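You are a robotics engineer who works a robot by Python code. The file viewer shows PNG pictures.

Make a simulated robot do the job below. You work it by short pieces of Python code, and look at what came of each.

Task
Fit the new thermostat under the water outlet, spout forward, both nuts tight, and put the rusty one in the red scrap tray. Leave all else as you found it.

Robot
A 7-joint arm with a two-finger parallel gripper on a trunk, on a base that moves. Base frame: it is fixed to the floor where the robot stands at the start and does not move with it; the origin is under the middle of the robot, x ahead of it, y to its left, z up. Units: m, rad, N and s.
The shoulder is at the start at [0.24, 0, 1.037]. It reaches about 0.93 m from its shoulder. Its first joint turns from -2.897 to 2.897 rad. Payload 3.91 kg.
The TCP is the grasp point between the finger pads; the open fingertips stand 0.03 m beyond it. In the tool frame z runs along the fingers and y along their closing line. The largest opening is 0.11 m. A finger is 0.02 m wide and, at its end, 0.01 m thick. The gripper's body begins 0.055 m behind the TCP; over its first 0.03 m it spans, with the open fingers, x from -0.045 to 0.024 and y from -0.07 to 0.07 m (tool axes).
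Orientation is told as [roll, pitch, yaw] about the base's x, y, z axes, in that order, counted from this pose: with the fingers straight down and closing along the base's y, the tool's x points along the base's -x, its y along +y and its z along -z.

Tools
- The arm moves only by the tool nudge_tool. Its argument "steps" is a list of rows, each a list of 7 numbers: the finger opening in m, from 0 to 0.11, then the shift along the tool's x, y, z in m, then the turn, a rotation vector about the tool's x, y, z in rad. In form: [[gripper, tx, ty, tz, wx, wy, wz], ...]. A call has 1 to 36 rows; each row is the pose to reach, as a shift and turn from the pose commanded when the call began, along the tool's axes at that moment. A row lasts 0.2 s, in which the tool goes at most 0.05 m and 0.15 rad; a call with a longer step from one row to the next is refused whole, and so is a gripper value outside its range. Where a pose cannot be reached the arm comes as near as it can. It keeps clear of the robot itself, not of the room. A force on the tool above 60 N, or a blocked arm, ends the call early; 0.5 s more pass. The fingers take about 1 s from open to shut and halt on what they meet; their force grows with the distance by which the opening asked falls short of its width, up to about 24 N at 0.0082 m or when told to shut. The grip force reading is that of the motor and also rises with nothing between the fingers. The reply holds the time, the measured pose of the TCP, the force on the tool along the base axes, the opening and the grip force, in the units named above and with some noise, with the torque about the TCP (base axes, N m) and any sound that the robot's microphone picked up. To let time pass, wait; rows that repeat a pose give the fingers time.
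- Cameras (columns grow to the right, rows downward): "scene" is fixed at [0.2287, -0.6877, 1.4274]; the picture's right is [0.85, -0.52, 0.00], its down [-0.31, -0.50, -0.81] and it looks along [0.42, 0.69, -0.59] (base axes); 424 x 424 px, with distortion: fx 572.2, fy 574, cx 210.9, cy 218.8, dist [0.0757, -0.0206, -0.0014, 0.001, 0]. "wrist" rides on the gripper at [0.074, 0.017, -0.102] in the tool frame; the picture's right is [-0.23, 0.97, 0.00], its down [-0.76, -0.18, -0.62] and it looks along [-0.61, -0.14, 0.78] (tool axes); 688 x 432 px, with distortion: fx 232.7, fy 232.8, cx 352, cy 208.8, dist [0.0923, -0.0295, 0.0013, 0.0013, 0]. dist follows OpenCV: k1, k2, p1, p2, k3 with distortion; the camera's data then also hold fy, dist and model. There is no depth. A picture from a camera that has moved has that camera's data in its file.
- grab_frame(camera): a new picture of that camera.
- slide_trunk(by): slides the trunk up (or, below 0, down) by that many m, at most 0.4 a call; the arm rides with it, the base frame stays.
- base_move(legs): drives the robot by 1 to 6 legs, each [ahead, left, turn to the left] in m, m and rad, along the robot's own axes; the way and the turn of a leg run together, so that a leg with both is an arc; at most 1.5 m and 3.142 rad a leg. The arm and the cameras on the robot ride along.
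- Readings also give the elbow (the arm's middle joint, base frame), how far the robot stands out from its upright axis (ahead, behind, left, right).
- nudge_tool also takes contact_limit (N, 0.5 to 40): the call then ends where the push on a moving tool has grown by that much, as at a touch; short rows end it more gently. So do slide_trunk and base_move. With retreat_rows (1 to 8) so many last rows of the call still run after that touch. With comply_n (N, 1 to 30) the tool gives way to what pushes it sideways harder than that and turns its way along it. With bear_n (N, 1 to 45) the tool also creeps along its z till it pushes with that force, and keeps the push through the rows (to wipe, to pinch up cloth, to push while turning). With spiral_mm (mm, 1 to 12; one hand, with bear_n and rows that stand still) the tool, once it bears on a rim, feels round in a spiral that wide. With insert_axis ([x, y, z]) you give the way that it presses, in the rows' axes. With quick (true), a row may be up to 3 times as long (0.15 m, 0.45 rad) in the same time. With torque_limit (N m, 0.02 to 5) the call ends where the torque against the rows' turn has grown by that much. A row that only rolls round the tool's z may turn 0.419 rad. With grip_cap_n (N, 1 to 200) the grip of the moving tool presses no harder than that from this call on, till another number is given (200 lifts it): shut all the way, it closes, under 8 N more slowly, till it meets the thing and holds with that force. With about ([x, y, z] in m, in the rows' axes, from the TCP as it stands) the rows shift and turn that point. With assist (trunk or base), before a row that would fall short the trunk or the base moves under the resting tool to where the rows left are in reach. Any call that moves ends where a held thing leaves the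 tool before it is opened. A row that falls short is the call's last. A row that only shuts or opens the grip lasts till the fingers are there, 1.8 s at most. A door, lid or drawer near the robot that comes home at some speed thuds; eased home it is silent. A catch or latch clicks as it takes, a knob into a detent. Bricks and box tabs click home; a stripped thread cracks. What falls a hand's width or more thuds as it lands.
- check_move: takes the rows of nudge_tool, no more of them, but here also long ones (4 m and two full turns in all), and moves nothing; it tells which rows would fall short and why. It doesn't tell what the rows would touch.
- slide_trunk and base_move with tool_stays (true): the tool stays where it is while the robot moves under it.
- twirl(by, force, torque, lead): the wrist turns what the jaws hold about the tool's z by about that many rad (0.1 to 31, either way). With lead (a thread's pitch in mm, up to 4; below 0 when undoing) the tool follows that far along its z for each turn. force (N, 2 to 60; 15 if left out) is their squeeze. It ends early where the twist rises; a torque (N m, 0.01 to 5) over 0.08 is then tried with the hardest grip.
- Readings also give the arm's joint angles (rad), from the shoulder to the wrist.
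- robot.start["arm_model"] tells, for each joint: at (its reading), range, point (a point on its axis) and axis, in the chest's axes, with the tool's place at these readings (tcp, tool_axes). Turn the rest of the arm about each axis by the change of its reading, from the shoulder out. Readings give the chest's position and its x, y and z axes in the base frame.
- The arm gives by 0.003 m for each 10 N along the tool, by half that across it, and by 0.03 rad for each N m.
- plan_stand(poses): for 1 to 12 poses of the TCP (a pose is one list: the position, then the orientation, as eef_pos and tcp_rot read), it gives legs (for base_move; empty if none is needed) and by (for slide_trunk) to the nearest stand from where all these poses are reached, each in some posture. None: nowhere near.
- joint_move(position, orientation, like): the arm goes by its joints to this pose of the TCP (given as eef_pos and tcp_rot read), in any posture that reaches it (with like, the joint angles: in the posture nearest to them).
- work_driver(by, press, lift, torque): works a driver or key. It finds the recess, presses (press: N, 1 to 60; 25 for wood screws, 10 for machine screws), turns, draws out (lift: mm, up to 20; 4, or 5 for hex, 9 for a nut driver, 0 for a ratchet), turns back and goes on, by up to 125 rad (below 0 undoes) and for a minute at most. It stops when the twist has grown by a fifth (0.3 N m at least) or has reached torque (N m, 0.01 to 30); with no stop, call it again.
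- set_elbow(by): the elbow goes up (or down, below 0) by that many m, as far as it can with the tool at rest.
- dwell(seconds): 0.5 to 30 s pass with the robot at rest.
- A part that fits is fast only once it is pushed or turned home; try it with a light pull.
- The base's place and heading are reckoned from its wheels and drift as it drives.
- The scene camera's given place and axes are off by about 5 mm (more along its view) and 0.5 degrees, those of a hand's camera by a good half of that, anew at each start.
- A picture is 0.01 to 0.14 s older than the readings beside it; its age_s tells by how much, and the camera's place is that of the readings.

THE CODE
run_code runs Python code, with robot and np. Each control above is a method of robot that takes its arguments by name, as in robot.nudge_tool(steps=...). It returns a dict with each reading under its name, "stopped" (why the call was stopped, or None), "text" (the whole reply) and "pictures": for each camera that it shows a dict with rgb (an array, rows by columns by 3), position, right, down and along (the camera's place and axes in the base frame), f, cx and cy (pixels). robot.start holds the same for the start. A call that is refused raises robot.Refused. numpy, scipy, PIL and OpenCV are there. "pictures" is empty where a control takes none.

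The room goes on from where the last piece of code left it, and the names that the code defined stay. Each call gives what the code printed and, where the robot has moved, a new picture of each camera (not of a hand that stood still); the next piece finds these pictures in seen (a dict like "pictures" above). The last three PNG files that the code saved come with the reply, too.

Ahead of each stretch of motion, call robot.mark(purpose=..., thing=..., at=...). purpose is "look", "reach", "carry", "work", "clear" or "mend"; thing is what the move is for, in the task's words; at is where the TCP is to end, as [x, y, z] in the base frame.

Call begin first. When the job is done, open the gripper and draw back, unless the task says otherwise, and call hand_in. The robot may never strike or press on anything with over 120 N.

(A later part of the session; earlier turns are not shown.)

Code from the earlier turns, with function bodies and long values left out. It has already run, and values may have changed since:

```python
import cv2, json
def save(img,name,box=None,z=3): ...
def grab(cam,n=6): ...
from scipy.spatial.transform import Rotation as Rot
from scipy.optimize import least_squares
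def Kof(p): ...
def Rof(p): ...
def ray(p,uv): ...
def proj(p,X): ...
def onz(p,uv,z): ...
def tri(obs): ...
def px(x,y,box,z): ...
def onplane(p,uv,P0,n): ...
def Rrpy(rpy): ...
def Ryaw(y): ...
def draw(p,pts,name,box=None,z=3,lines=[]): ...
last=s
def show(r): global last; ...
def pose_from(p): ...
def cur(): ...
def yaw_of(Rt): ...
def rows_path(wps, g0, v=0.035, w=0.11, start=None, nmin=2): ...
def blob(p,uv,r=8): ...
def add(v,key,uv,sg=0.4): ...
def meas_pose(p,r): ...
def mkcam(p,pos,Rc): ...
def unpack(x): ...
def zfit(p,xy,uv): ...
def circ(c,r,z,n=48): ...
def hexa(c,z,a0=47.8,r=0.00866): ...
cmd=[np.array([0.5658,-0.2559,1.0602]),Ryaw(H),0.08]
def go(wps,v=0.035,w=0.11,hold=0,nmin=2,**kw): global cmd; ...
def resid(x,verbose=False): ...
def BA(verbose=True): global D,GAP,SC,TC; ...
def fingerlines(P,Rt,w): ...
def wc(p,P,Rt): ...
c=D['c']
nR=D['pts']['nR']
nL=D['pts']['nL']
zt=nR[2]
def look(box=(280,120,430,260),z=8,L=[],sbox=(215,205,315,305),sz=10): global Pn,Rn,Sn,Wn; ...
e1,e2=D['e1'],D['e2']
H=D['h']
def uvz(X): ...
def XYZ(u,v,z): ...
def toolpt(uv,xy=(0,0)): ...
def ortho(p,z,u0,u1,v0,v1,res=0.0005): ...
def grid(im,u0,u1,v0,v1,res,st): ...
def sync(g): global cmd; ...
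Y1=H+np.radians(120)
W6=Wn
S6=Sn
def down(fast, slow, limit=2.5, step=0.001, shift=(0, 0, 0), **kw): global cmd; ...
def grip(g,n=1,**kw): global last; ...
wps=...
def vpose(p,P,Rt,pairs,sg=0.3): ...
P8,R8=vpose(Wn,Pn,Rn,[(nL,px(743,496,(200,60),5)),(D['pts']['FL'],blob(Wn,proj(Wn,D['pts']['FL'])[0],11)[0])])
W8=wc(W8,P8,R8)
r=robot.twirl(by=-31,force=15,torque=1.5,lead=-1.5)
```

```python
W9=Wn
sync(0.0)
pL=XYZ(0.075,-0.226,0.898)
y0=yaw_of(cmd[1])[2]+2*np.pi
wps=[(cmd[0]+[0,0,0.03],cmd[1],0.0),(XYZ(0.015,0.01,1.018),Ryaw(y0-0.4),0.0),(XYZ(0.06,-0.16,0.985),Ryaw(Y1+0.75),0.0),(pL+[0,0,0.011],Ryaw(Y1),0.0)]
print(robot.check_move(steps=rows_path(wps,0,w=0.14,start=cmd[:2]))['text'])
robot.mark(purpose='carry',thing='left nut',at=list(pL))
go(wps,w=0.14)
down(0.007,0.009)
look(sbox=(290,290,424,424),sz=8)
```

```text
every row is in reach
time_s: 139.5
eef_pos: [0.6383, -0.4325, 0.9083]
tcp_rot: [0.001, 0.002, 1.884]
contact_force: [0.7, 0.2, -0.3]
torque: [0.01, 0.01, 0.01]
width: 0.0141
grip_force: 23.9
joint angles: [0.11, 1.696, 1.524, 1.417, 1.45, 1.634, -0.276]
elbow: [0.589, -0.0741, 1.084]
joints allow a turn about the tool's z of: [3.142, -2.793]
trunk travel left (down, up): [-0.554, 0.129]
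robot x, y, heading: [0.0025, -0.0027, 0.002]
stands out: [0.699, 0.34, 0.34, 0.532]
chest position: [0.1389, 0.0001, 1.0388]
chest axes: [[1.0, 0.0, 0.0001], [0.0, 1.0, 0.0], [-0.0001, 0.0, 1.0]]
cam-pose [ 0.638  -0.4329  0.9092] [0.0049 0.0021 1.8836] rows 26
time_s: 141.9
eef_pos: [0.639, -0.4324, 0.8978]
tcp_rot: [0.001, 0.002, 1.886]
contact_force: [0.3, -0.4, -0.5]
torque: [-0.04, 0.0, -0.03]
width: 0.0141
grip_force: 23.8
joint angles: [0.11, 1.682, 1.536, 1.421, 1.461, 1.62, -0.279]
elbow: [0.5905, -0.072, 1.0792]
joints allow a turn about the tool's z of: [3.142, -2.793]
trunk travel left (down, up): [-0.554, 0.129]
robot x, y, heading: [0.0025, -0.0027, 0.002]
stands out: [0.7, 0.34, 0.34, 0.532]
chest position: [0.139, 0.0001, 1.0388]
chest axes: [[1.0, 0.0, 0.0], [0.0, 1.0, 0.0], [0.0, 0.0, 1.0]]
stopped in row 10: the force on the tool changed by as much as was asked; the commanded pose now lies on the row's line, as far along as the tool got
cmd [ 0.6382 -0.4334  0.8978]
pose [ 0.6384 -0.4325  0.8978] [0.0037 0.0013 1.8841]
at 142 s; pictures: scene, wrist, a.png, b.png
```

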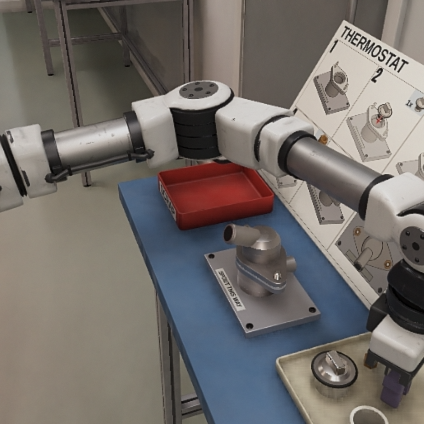

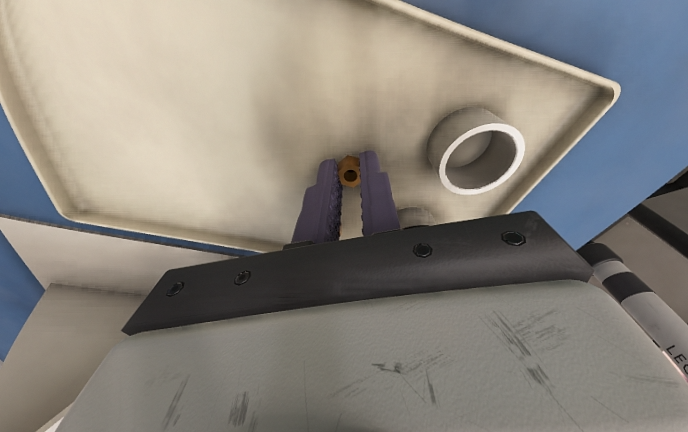

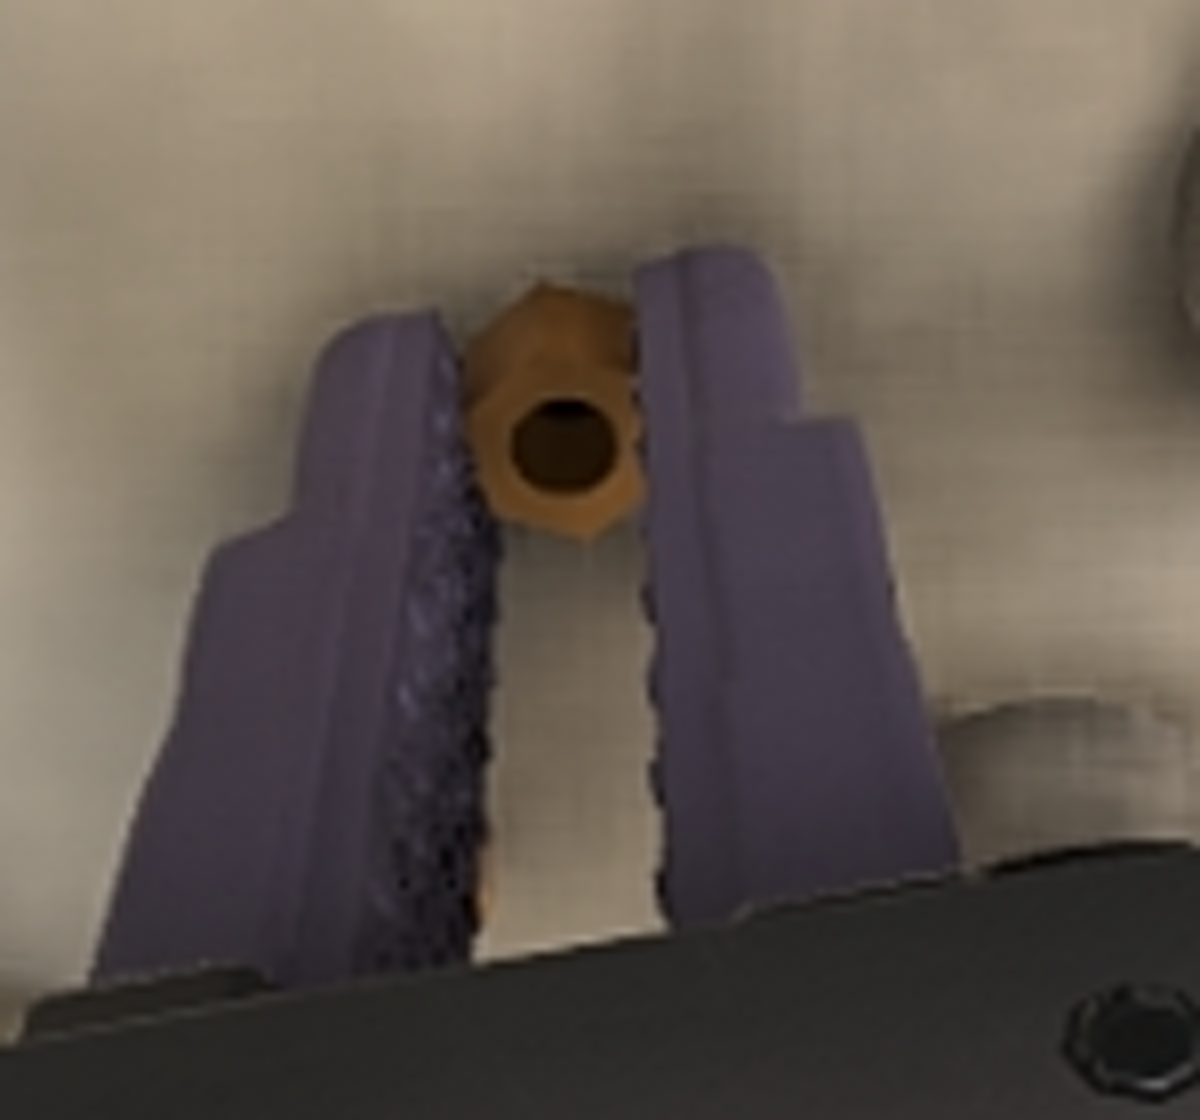

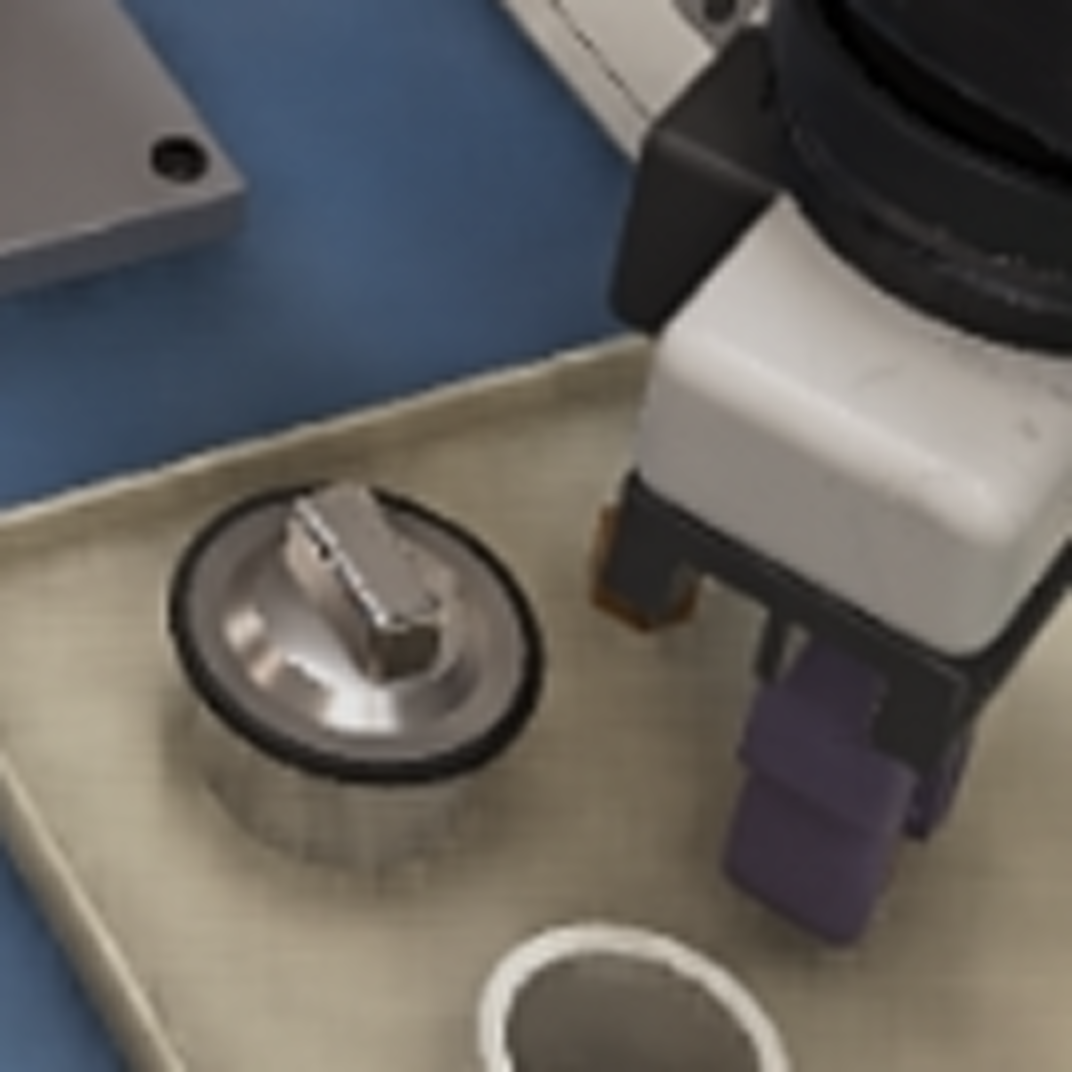

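```python
W10=Wn
restL=np.array([0.6383,-0.4327,0.8978])
robot.mark(purpose='clear',thing='left nut',at=list(cmd[0]+[0,0,0.03]))
grip(0.024)
robot.mark(purpose='reach',thing='water outlet',at=list(XYZ(0,0,0.961)))
cmd[1]=Rrpy([0.002,0.001,Y1]); cmd[0][1]=-0.433
wps=[(cmd[0]+[0,0,0.03],Ryaw(Y1),0.024),(XYZ(0.05,-0.13,1.005),Ryaw(H+1.1),0.045),(XYZ(0.008,-0.015,1.022),Ryaw(H+0.15),0.066),(XYZ(0,0,0.995),Ryaw(H),0.066)]
go(wps,w=0.14)
zf=zt-0.012
Lout=[circ(c,.026,zf),circ(c,.026,zf+.025),circ(nL,.0045,zf),circ(nR,.0045,zf)]
look(box=(230,40,500,260),z=5,L=Lout)
```

```text
grip {'width': 0.0245, 'grip_force': 0.1, 'contact_force': [-0.4, 0.3, -0.4], 'torque': [0.02, -0.01, 0.0], 'eef_pos': [0.639, -0.4324, 0.8977], 'stopped': None}
time_s: 148.3
eef_pos: [0.6108, -0.1963, 0.9956]
tcp_rot: [0.004, 0.0, -0.214]
contact_force: [-0.6, 0.2, 0.8]
torque: [0.0, -0.03, -0.01]
width: 0.0649
grip_force: 0.0
joint angles: [-0.552, 1.81, 1.286, 1.993, 1.234, 1.726, 1.855]
elbow: [0.5554, 0.1543, 1.1317]
joints allow a turn about the tool's z of: [1.222, -4.887]
trunk travel left (down, up): [-0.554, 0.129]
robot x, y, heading: [0.0025, -0.0027, 0.002]
stands out: [0.659, 0.34, 0.34, 0.34]
chest position: [0.139, 0.0, 1.0387]
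chest axes: [[1.0, 0.0, 0.0], [0.0, 1.0, 0.0001], [0.0, -0.0001, 1.0]]
cam-pose [ 0.6115 -0.198   0.995 ] [ 0.0037 -0.0004 -0.216 ] rows 26
pose [ 0.6111 -0.1972  0.9953] [ 0.0038 -0.0003 -0.2152]
at 148 s; pictures: scene, wrist, a.png, b.png
```

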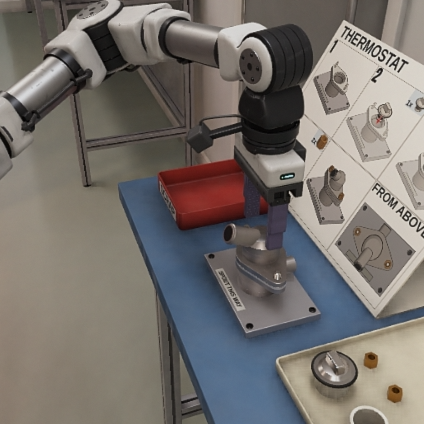

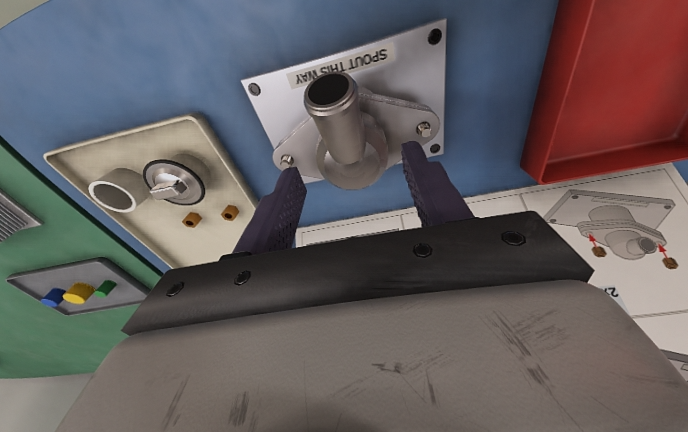

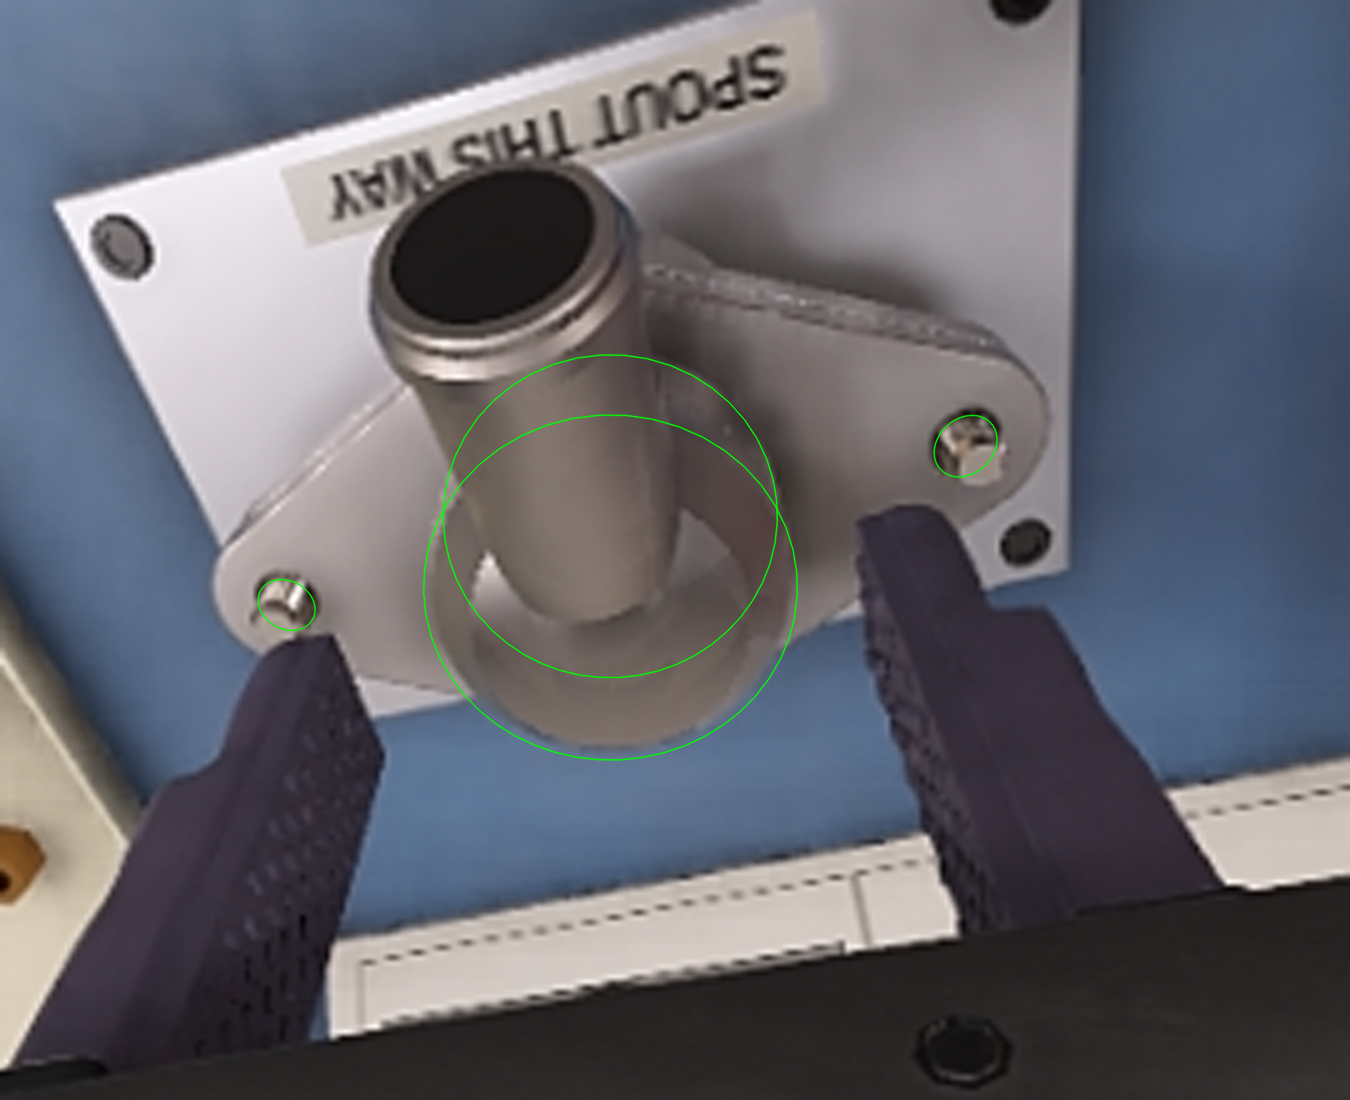

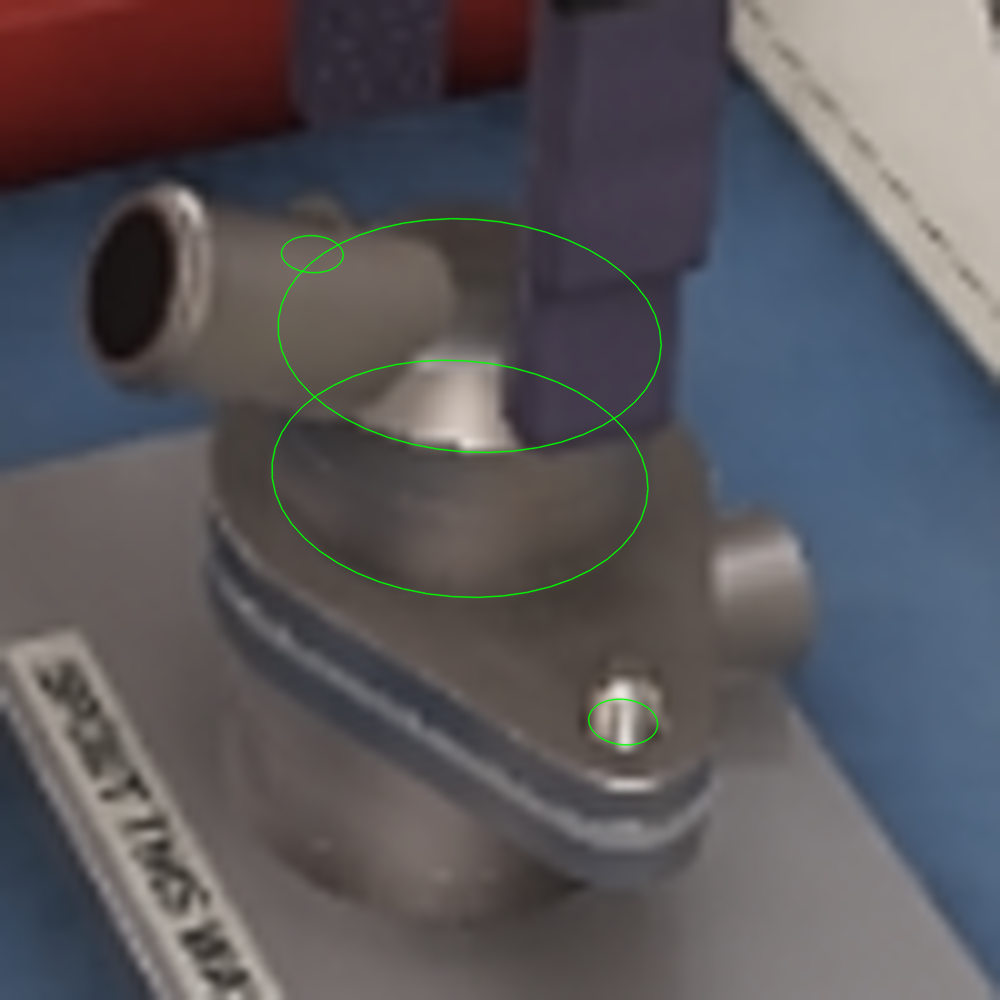

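```python
PT=D['pts'];b=(230,40)
P11,R11=vpose(Wn,Pn,Rn,[(PT['FR'],px(122,246,b,5)),(PT['BL'],px(1026,543,b,5)),(PT['FL'],blob(Wn,proj(Wn,PT['FL'])[0],11)[0])])
W11=wc(Wn,P11,R11);S11=Sn;print(cmd[0],yaw_of(R11))
cmd[0]=(cmd[0]+P11)/2; cmd[1]=Rrpy([0.003,0,H-0.001])
go([(XYZ(0,0,0.961),Ryaw(H),0.060)],contact_limit=6)
grip(0.0,2)
look(box=(200,30,520,260),z=4,L=Lout)
```

```text
vpose [ 0.6116 -0.1976  0.9953] res [-0.06  0.15  0.02 -0.15  0.01  0.05]
[ 0.6125 -0.1967  0.995 ] [ 0.0035 -0.0004 -0.2148]
time_s: 150.2
eef_pos: [0.6116, -0.1955, 0.9617]
tcp_rot: [0.003, 0.0, -0.214]
contact_force: [0.2, -0.3, 0.7]
torque: [-0.01, 0.03, 0.0]
width: 0.0588
grip_force: 0.0
joint angles: [-0.559, 1.768, 1.346, 2.032, 1.295, 1.684, 1.845]
elbow: [0.5565, 0.1579, 1.1163]
joints allow a turn about the tool's z of: [1.222, -4.887]
trunk travel left (down, up): [-0.554, 0.129]
robot x, y, heading: [0.0025, -0.0027, 0.002]
stands out: [0.659, 0.34, 0.34, 0.34]
chest position: [0.139, 0.0001, 1.0387]
chest axes: [[1.0, 0.0, 0.0], [0.0, 1.0, 0.0], [0.0, 0.0, 1.0]]
cam-pose [ 0.6121 -0.1972  0.9615] [ 0.0039 -0.0016 -0.2146] rows 3
grip {'width': 0.0519, 'grip_force': 24.1, 'contact_force': [0.1, 0.4, 0.6], 'torque': [-0.08, 0.02, 0.02], 'eef_pos': [0.6117, -0.1956, 0.9617], 'stopped': None}
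pose [ 0.612  -0.1964  0.9616] [ 0.003  -0.0008 -0.2145]
at 152 s; pictures: scene, wrist, a.png, b.png
```

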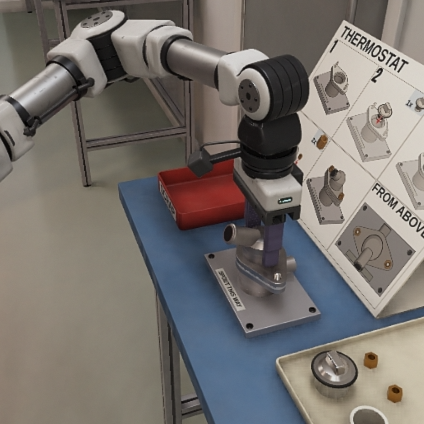

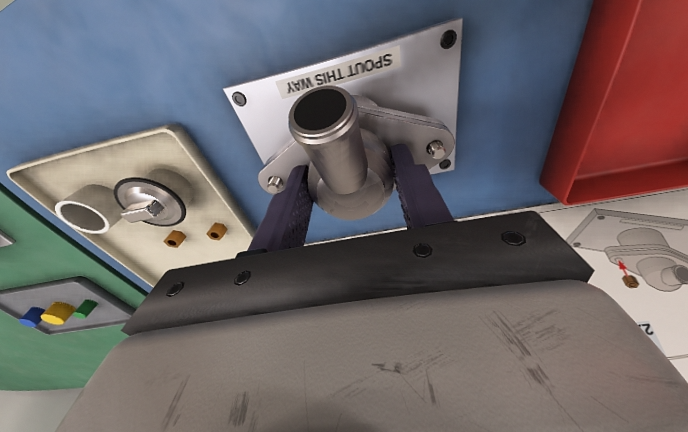

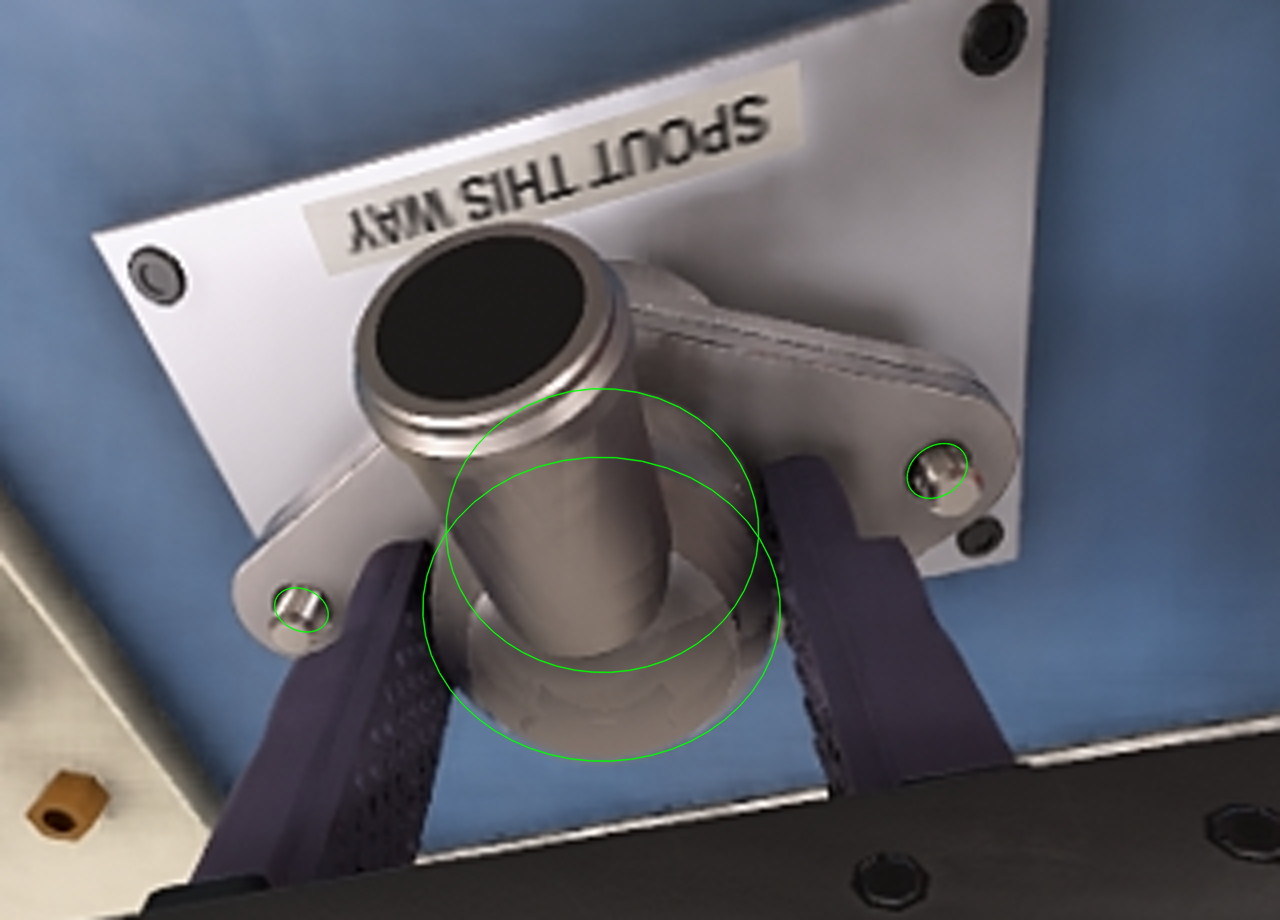

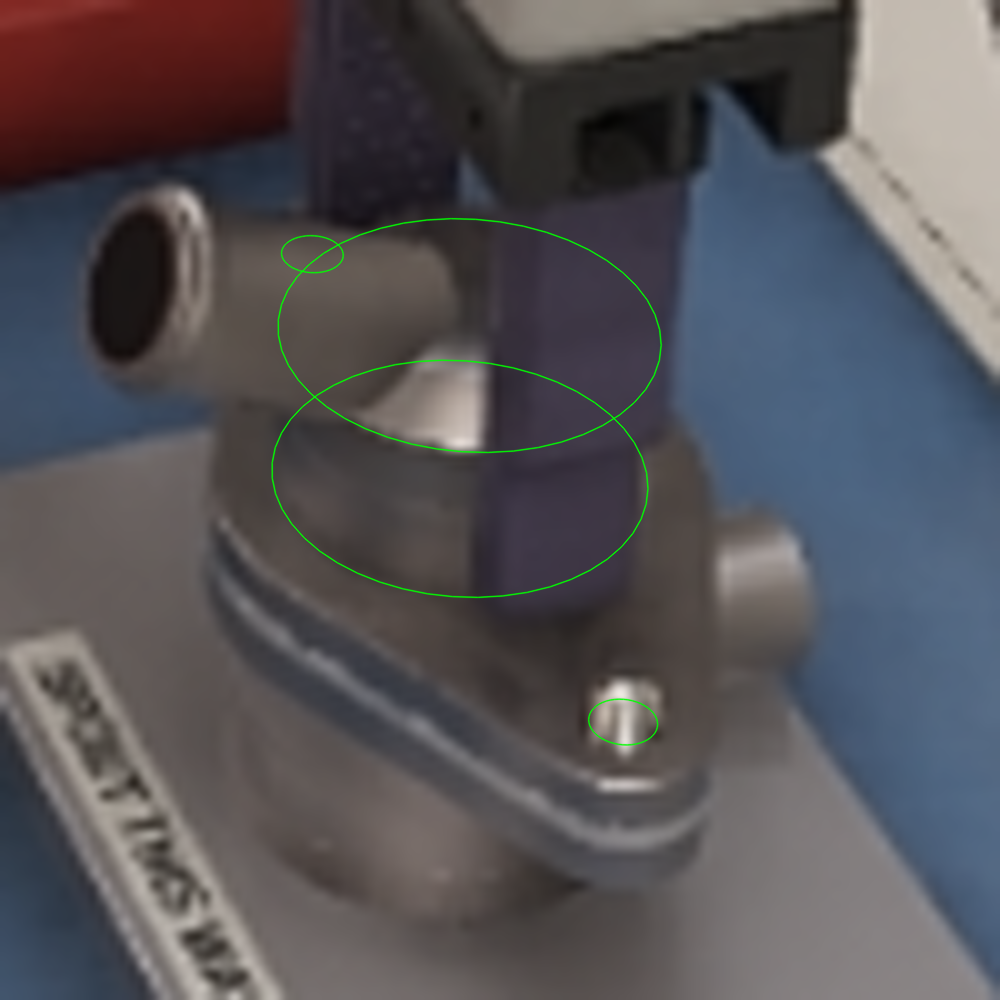

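```python
b=(200,30)
P12,R12=vpose(Wn,Pn,Rn,[(PT['FR'],px(157,275,b,4)),(PT['BL'],px(981,536,b,4)),(PT['FL'],px(994,37,b,4))])
W12=wc(Wn,P12,R12);S12=Sn;print(yaw_of(R12))
pO=XYZ(0.15,-0.2235,0.9065)
robot.mark(purpose='carry',thing='water outlet',at=list(pO))
r=go([(cmd[0]+[0,0,0.024],Ryaw(H),0.0)],contact_limit=12)
look(box=(200,30,520,260),z=4)
```

```text
vpose [ 0.6121 -0.1973  0.9614] res [-0.06  0.15 -0.09 -0.19  0.02  0.04]
[ 0.0026 -0.0007 -0.2141]
time_s: 153.0
eef_pos: [0.6126, -0.1965, 0.9843]
tcp_rot: [0.003, 0.0, -0.214]
contact_force: [0.5, -0.2, -2.4]
torque: [0.0, -0.01, 0.01]
width: 0.0519
grip_force: 23.7
joint angles: [-0.553, 1.798, 1.302, 2.004, 1.251, 1.714, 1.852]
elbow: [0.5571, 0.1547, 1.1281]
joints allow a turn about the tool's z of: [1.222, -4.887]
trunk travel left (down, up): [-0.554, 0.129]
robot x, y, heading: [0.0025, -0.0027, 0.002]
stands out: [0.659, 0.34, 0.34, 0.34]
chest position: [0.1391, 0.0001, 1.0387]
chest axes: [[1.0, 0.0, -0.0001], [0.0, 1.0, 0.0001], [0.0001, -0.0001, 1.0]]
cam-pose [ 0.6119 -0.1975  0.9859] [ 0.0028 -0.0005 -0.2155] rows 2
pose [ 0.6122 -0.197   0.9851] [ 0.0029 -0.0003 -0.2149]
at 153 s; pictures: scene, wrist, a.png, b.png
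```

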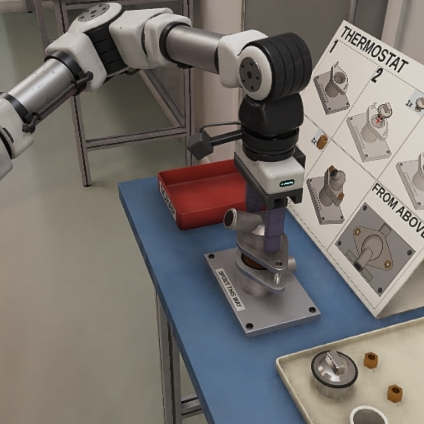

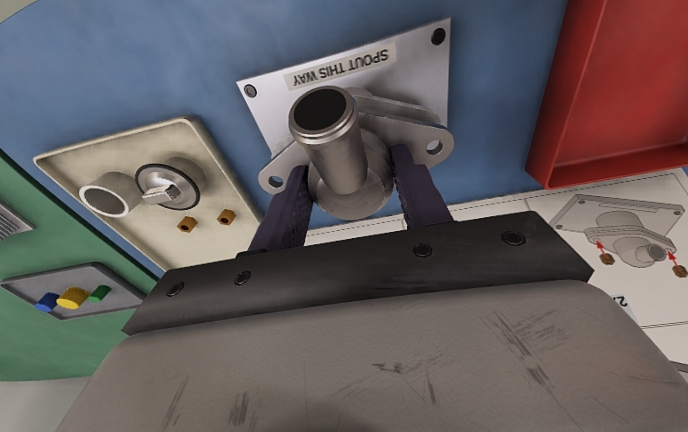

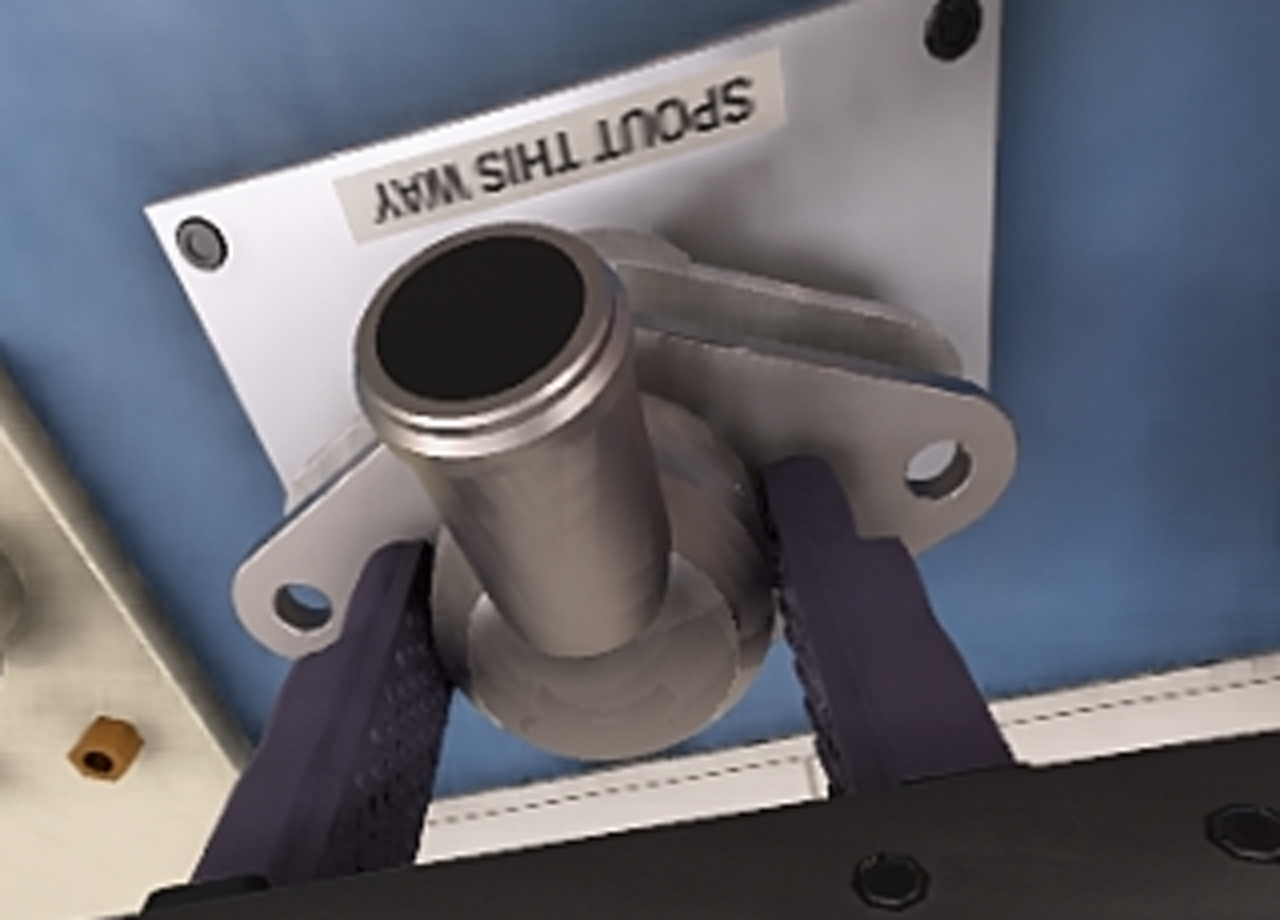

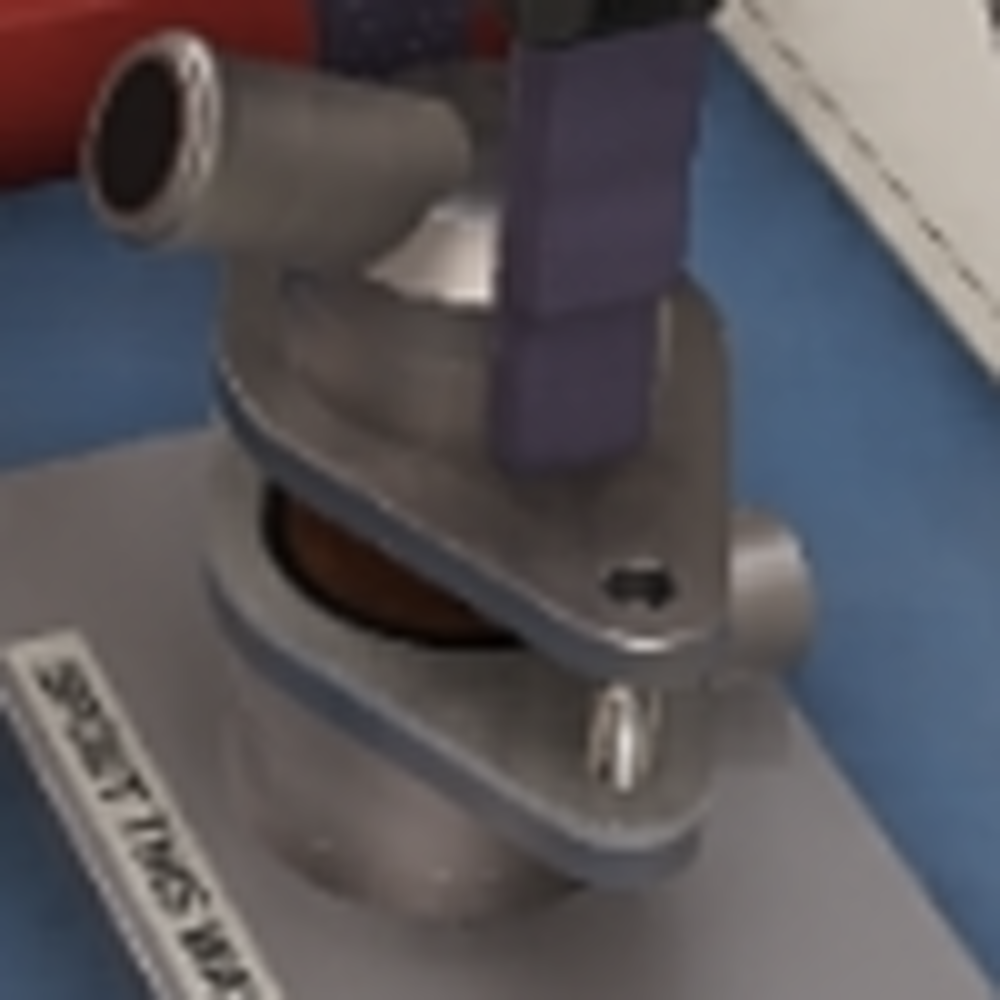

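```python
W13=Wn;S13=Sn;P13,R13=Pn,Rn
print('board top',uvz(onplane(SC,px(1033,60,(0,0),3),XYZ(0,0.31,1),e2)))
wps=[(cmd[0]+[0,0,0.012],Ryaw(H),0.0),(XYZ(0.03,-0.10,1.0),Ryaw(H),0.0),(XYZ(0.115,-0.21,0.965),Ryaw(H),0.0),(pO+[0,0,0.013],Ryaw(H),0.0)]
print(robot.check_move(steps=rows_path(wps,0,start=cmd[:2]))['text'])
go(wps,v=0.028)
down(0.008,0.012)
look(box=(200,30,520,260),z=4,sbox=(190,200,424,424),sz=5)
```

```text
board top [0.2755 0.31   1.1256]
every row is in reach
time_s: 156.7
eef_pos: [0.7117, -0.446, 0.9194]
tcp_rot: [0.003, 0.0, -0.214]
contact_force: [-0.3, 0.3, -2.3]
torque: [-0.01, -0.02, 0.01]
width: 0.0519
grip_force: 23.8
joint angles: [0.22, 1.73, 1.581, 1.066, 1.429, 1.641, 2.066]
elbow: [0.5765, -0.1112, 1.0953]
joints allow a turn about the tool's z of: [0.873, -5.061]
trunk travel left (down, up): [-0.554, 0.129]
robot x, y, heading: [0.0025, -0.0027, 0.002]
stands out: [0.76, 0.34, 0.34, 0.506]
chest position: [0.1391, 0.0001, 1.0387]
chest axes: [[1.0, 0.0, -0.0001], [0.0, 1.0, 0.0], [0.0001, 0.0, 1.0]]
cam-pose [ 0.7134 -0.4464  0.9208] [ 0.0026 -0.0001 -0.2133] rows 16
time_s: 159.1
eef_pos: [0.7137, -0.4473, 0.9067]
tcp_rot: [0.003, 0.0, -0.214]
contact_force: [-0.2, -0.8, -1.8]
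torque: [-0.02, -0.01, 0.04]
width: 0.0519
grip_force: 24.2
joint angles: [0.216, 1.714, 1.59, 1.075, 1.438, 1.623, 2.061]
elbow: [0.5842, -0.1098, 1.0891]
joints allow a turn about the tool's z of: [0.873, -5.061]
trunk travel left (down, up): [-0.554, 0.129]
robot x, y, heading: [0.0025, -0.0027, 0.002]
stands out: [0.76, 0.34, 0.34, 0.507]
chest position: [0.1391, 0.0, 1.0387]
chest axes: [[1.0, 0.0, -0.0001], [0.0, 1.0, 0.0001], [0.0001, -0.0001, 1.0]]
stopped in row 9: the force on the tool changed by as much as was asked; the commanded pose now lies on the row's line, as far along as the tool got
cmd [ 0.712  -0.4468  0.9075]
pose [ 0.7132 -0.4473  0.9075] [ 0.0026 -0.0004 -0.2143]
at 159 s; pictures: scene, wrist, a.png, b.png
```

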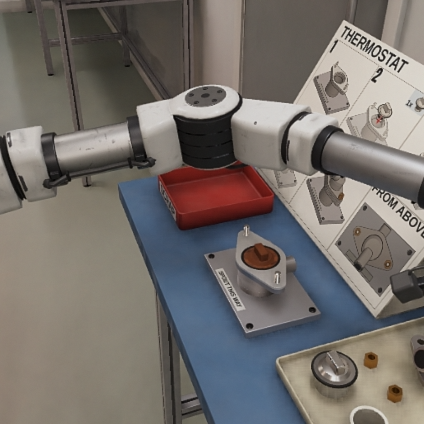

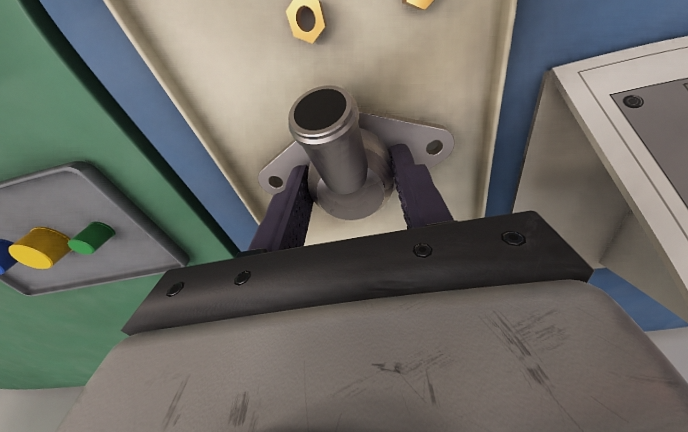

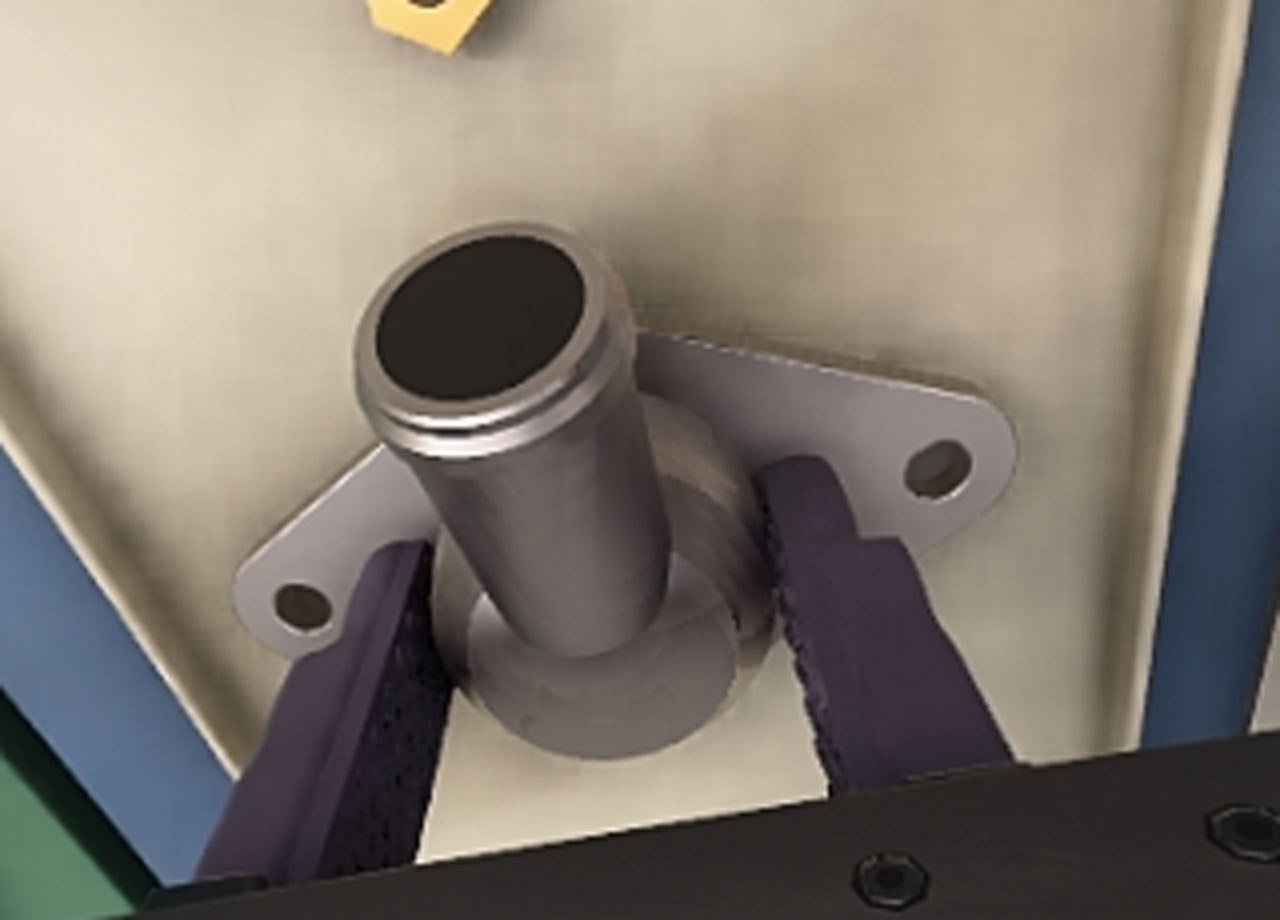

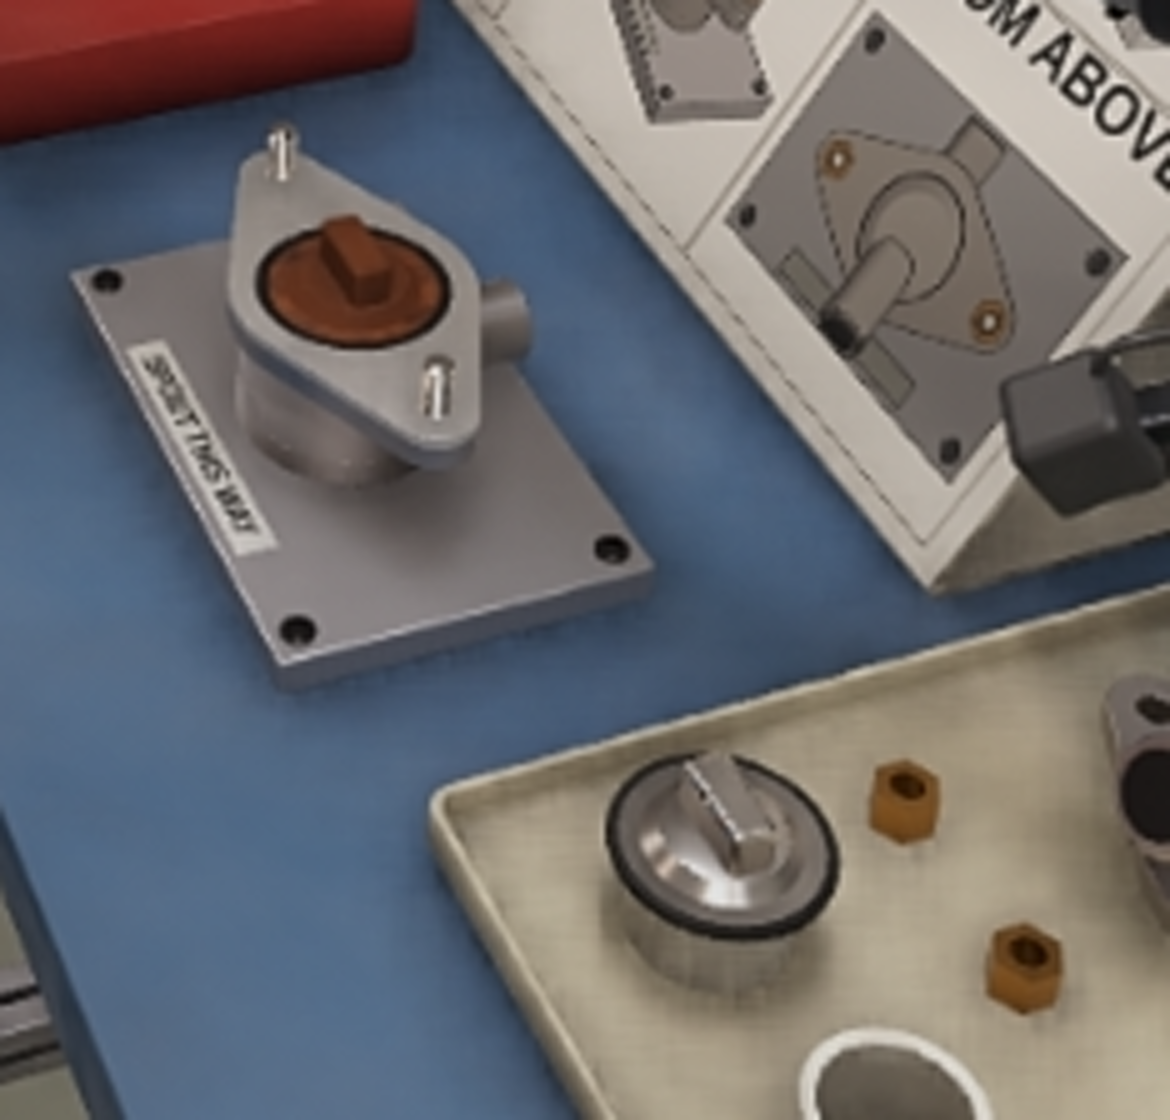

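```python
W14=Wn;S14=Sn;restO=np.array([0.7126,-0.4470,0.9075])
def bridge(ct,z0,z1,a=0.005,l=0.014):
    k=[(-a,-l),(a,-l),(a,l),(-a,l),(-a,-l)]
    return [np.array([XYZ(ct[0]+u,ct[1]+v,z) for u,v in k]) for z in(z0,z1)]
b4=(490,0)
cs=[tri([(D['W4'],px(*w,b4,6)),(S6,px(*q,(290,290),8))]) for w,q in [((360,455),(358,482)),((335,563),(298,500)),((662,378),(447,603)),((628,488),(380,625))]]
for X,e in cs: print(uvz(X),e)
def ringfit(p,c0,r0,z0):
    # darkest radial position round a circle -> pixel points on the black seal
    g=p['rgb'].astype(np.float32).mean(2); out=[]
    for t in np.linspace(0,2*np.pi,60,endpoint=False):
        rr=np.linspace(r0-.005,r0+.005,61)
        q=proj(p,np.c_[c0[0]+rr*np.cos(t),c0[1]+rr*np.sin(t),np.full(61,z0)]).astype(np.float32)
        val=cv2.remap(g,q[None,:,0],q[None,:,1],cv2.INTER_CUBIC)[0]
        i=val.argmin(); th=val[i]+0.3*(min(val[:i+1].max(),val[i:].max())-val[i])
        if i<3 or i>57 or th-val[i]<4: continue
        a=i;bb=i
        while a>0 and val[a]<th:a-=1
        while bb<60 and val[bb]<th:bb+=1
        out.append((q[a]+q[bb])/2)
    return np.array(out)
def circfit(vs,c0,r0,z0,fixz=False):
    pts=[(p,ringfit(p,c0,r0,z0)) for p in vs]
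    rays=[ray(p,u) for p,us in pts for u in us]; O=np.array([r[0] for r in rays]);Dd=np.array([r[1] for r in rays])
    def f(x):
        z=z0 if fixz else x[3]
        X=O+Dd*((z-O[:,2])/Dd[:,2])[:,None]; return np.r_[np.hypot(X[:,0]-x[0],X[:,1]-x[1])-x[2],(x[3]-z0)*1e-2]
    r=least_squares(f,[c0[0],c0[1],r0,z0],loss='cauchy',f_scale=0.0004,x_scale=1e-3); return r.x,np.median(abs(r.fun)),len(O)
m=np.mean([X for X,e in cs],0)
vs=[D['W2'],D['W3'],D['W4'],W6,W11,W12,S14]
x,e,n=circfit(vs,m,0.025,0.891);x,e,n=circfit(vs,x,x[2],x[3]);print(x,e,n,uvz(np.r_[x[:2],x[3]]))
tN=np.r_[x[:2],x[3]];rT=x[2]
for p in vs: print(circfit([p],x,x[2],x[3],True))
ct=uvz(tN)
LT=[circ(tN,rT,tN[2])]+bridge(ct,m[2]-0.011,m[2])
draw(D['W4'],[],'a.png',(490,0,688,130),6,LT)
draw(W6,[],'b.png',(390,130,510,230),8,LT)
for z in (0.916,0.918,0.92): print(z,uvz(np.r_[circfit([S14],c,rT,z,True)[0][:2],z]))
dz=0.918-tN[2]
draw(S14,[],'c.png',(225,220,300,300),12,[circ(c,rT,0.918)]+bridge((0,0),m[2]-0.011+dz,m[2]+dz))
```

```text
[ 0.0185 -0.1757  0.9099] [array([ 0.52, -0.63]), array([-0.29, -0.04])]
[ 0.0087 -0.176   0.9098] [array([ 0.3 , -0.35]), array([-0.17, -0.03])]
[ 0.0188 -0.1998  0.9105] [array([ 0.97, -1.05]), array([-0.48, -0.04])]
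[ 0.0087 -0.2002  0.91  ] [array([-0.23,  0.24]), array([0.12, 0.01])]
[ 0.5865 -0.383   0.0258  0.8933] 0.00033817200115851195 402 [ 0.0139 -0.1877  0.8933]
(array([ 0.5866, -0.3835,  0.0257,  0.8933]), np.float64(0.00024657520685384196), 58)
(array([ 0.5866, -0.3828,  0.0259,  0.8933]), np.float64(0.00028700691819166096), 56)
(array([ 0.5861, -0.3831,  0.0262,  0.8933]), np.float64(0.00025549987810714533), 60)
(array([ 0.5862, -0.3828,  0.0257,  0.8933]), np.float64(0.00013877969870845774), 58)
(array([ 0.5866, -0.3828,  0.0257,  0.8933]), np.float64(0.0002879884201564299), 56)
(array([ 0.5866, -0.3829,  0.0258,  0.8933]), np.float64(0.0003394108292074337), 56)
(array([ 0.5863, -0.3833,  0.0256,  0.8933]), np.float64(0.00019001418819070484), 58)
0.916 [0.0013 0.0023 0.916 ]
0.918 [0.0002 0.0001 0.918 ]
0.92 [-0.0008 -0.0021  0.92  ]
at 159 s; pictures: a.png, b.png, c.png
```

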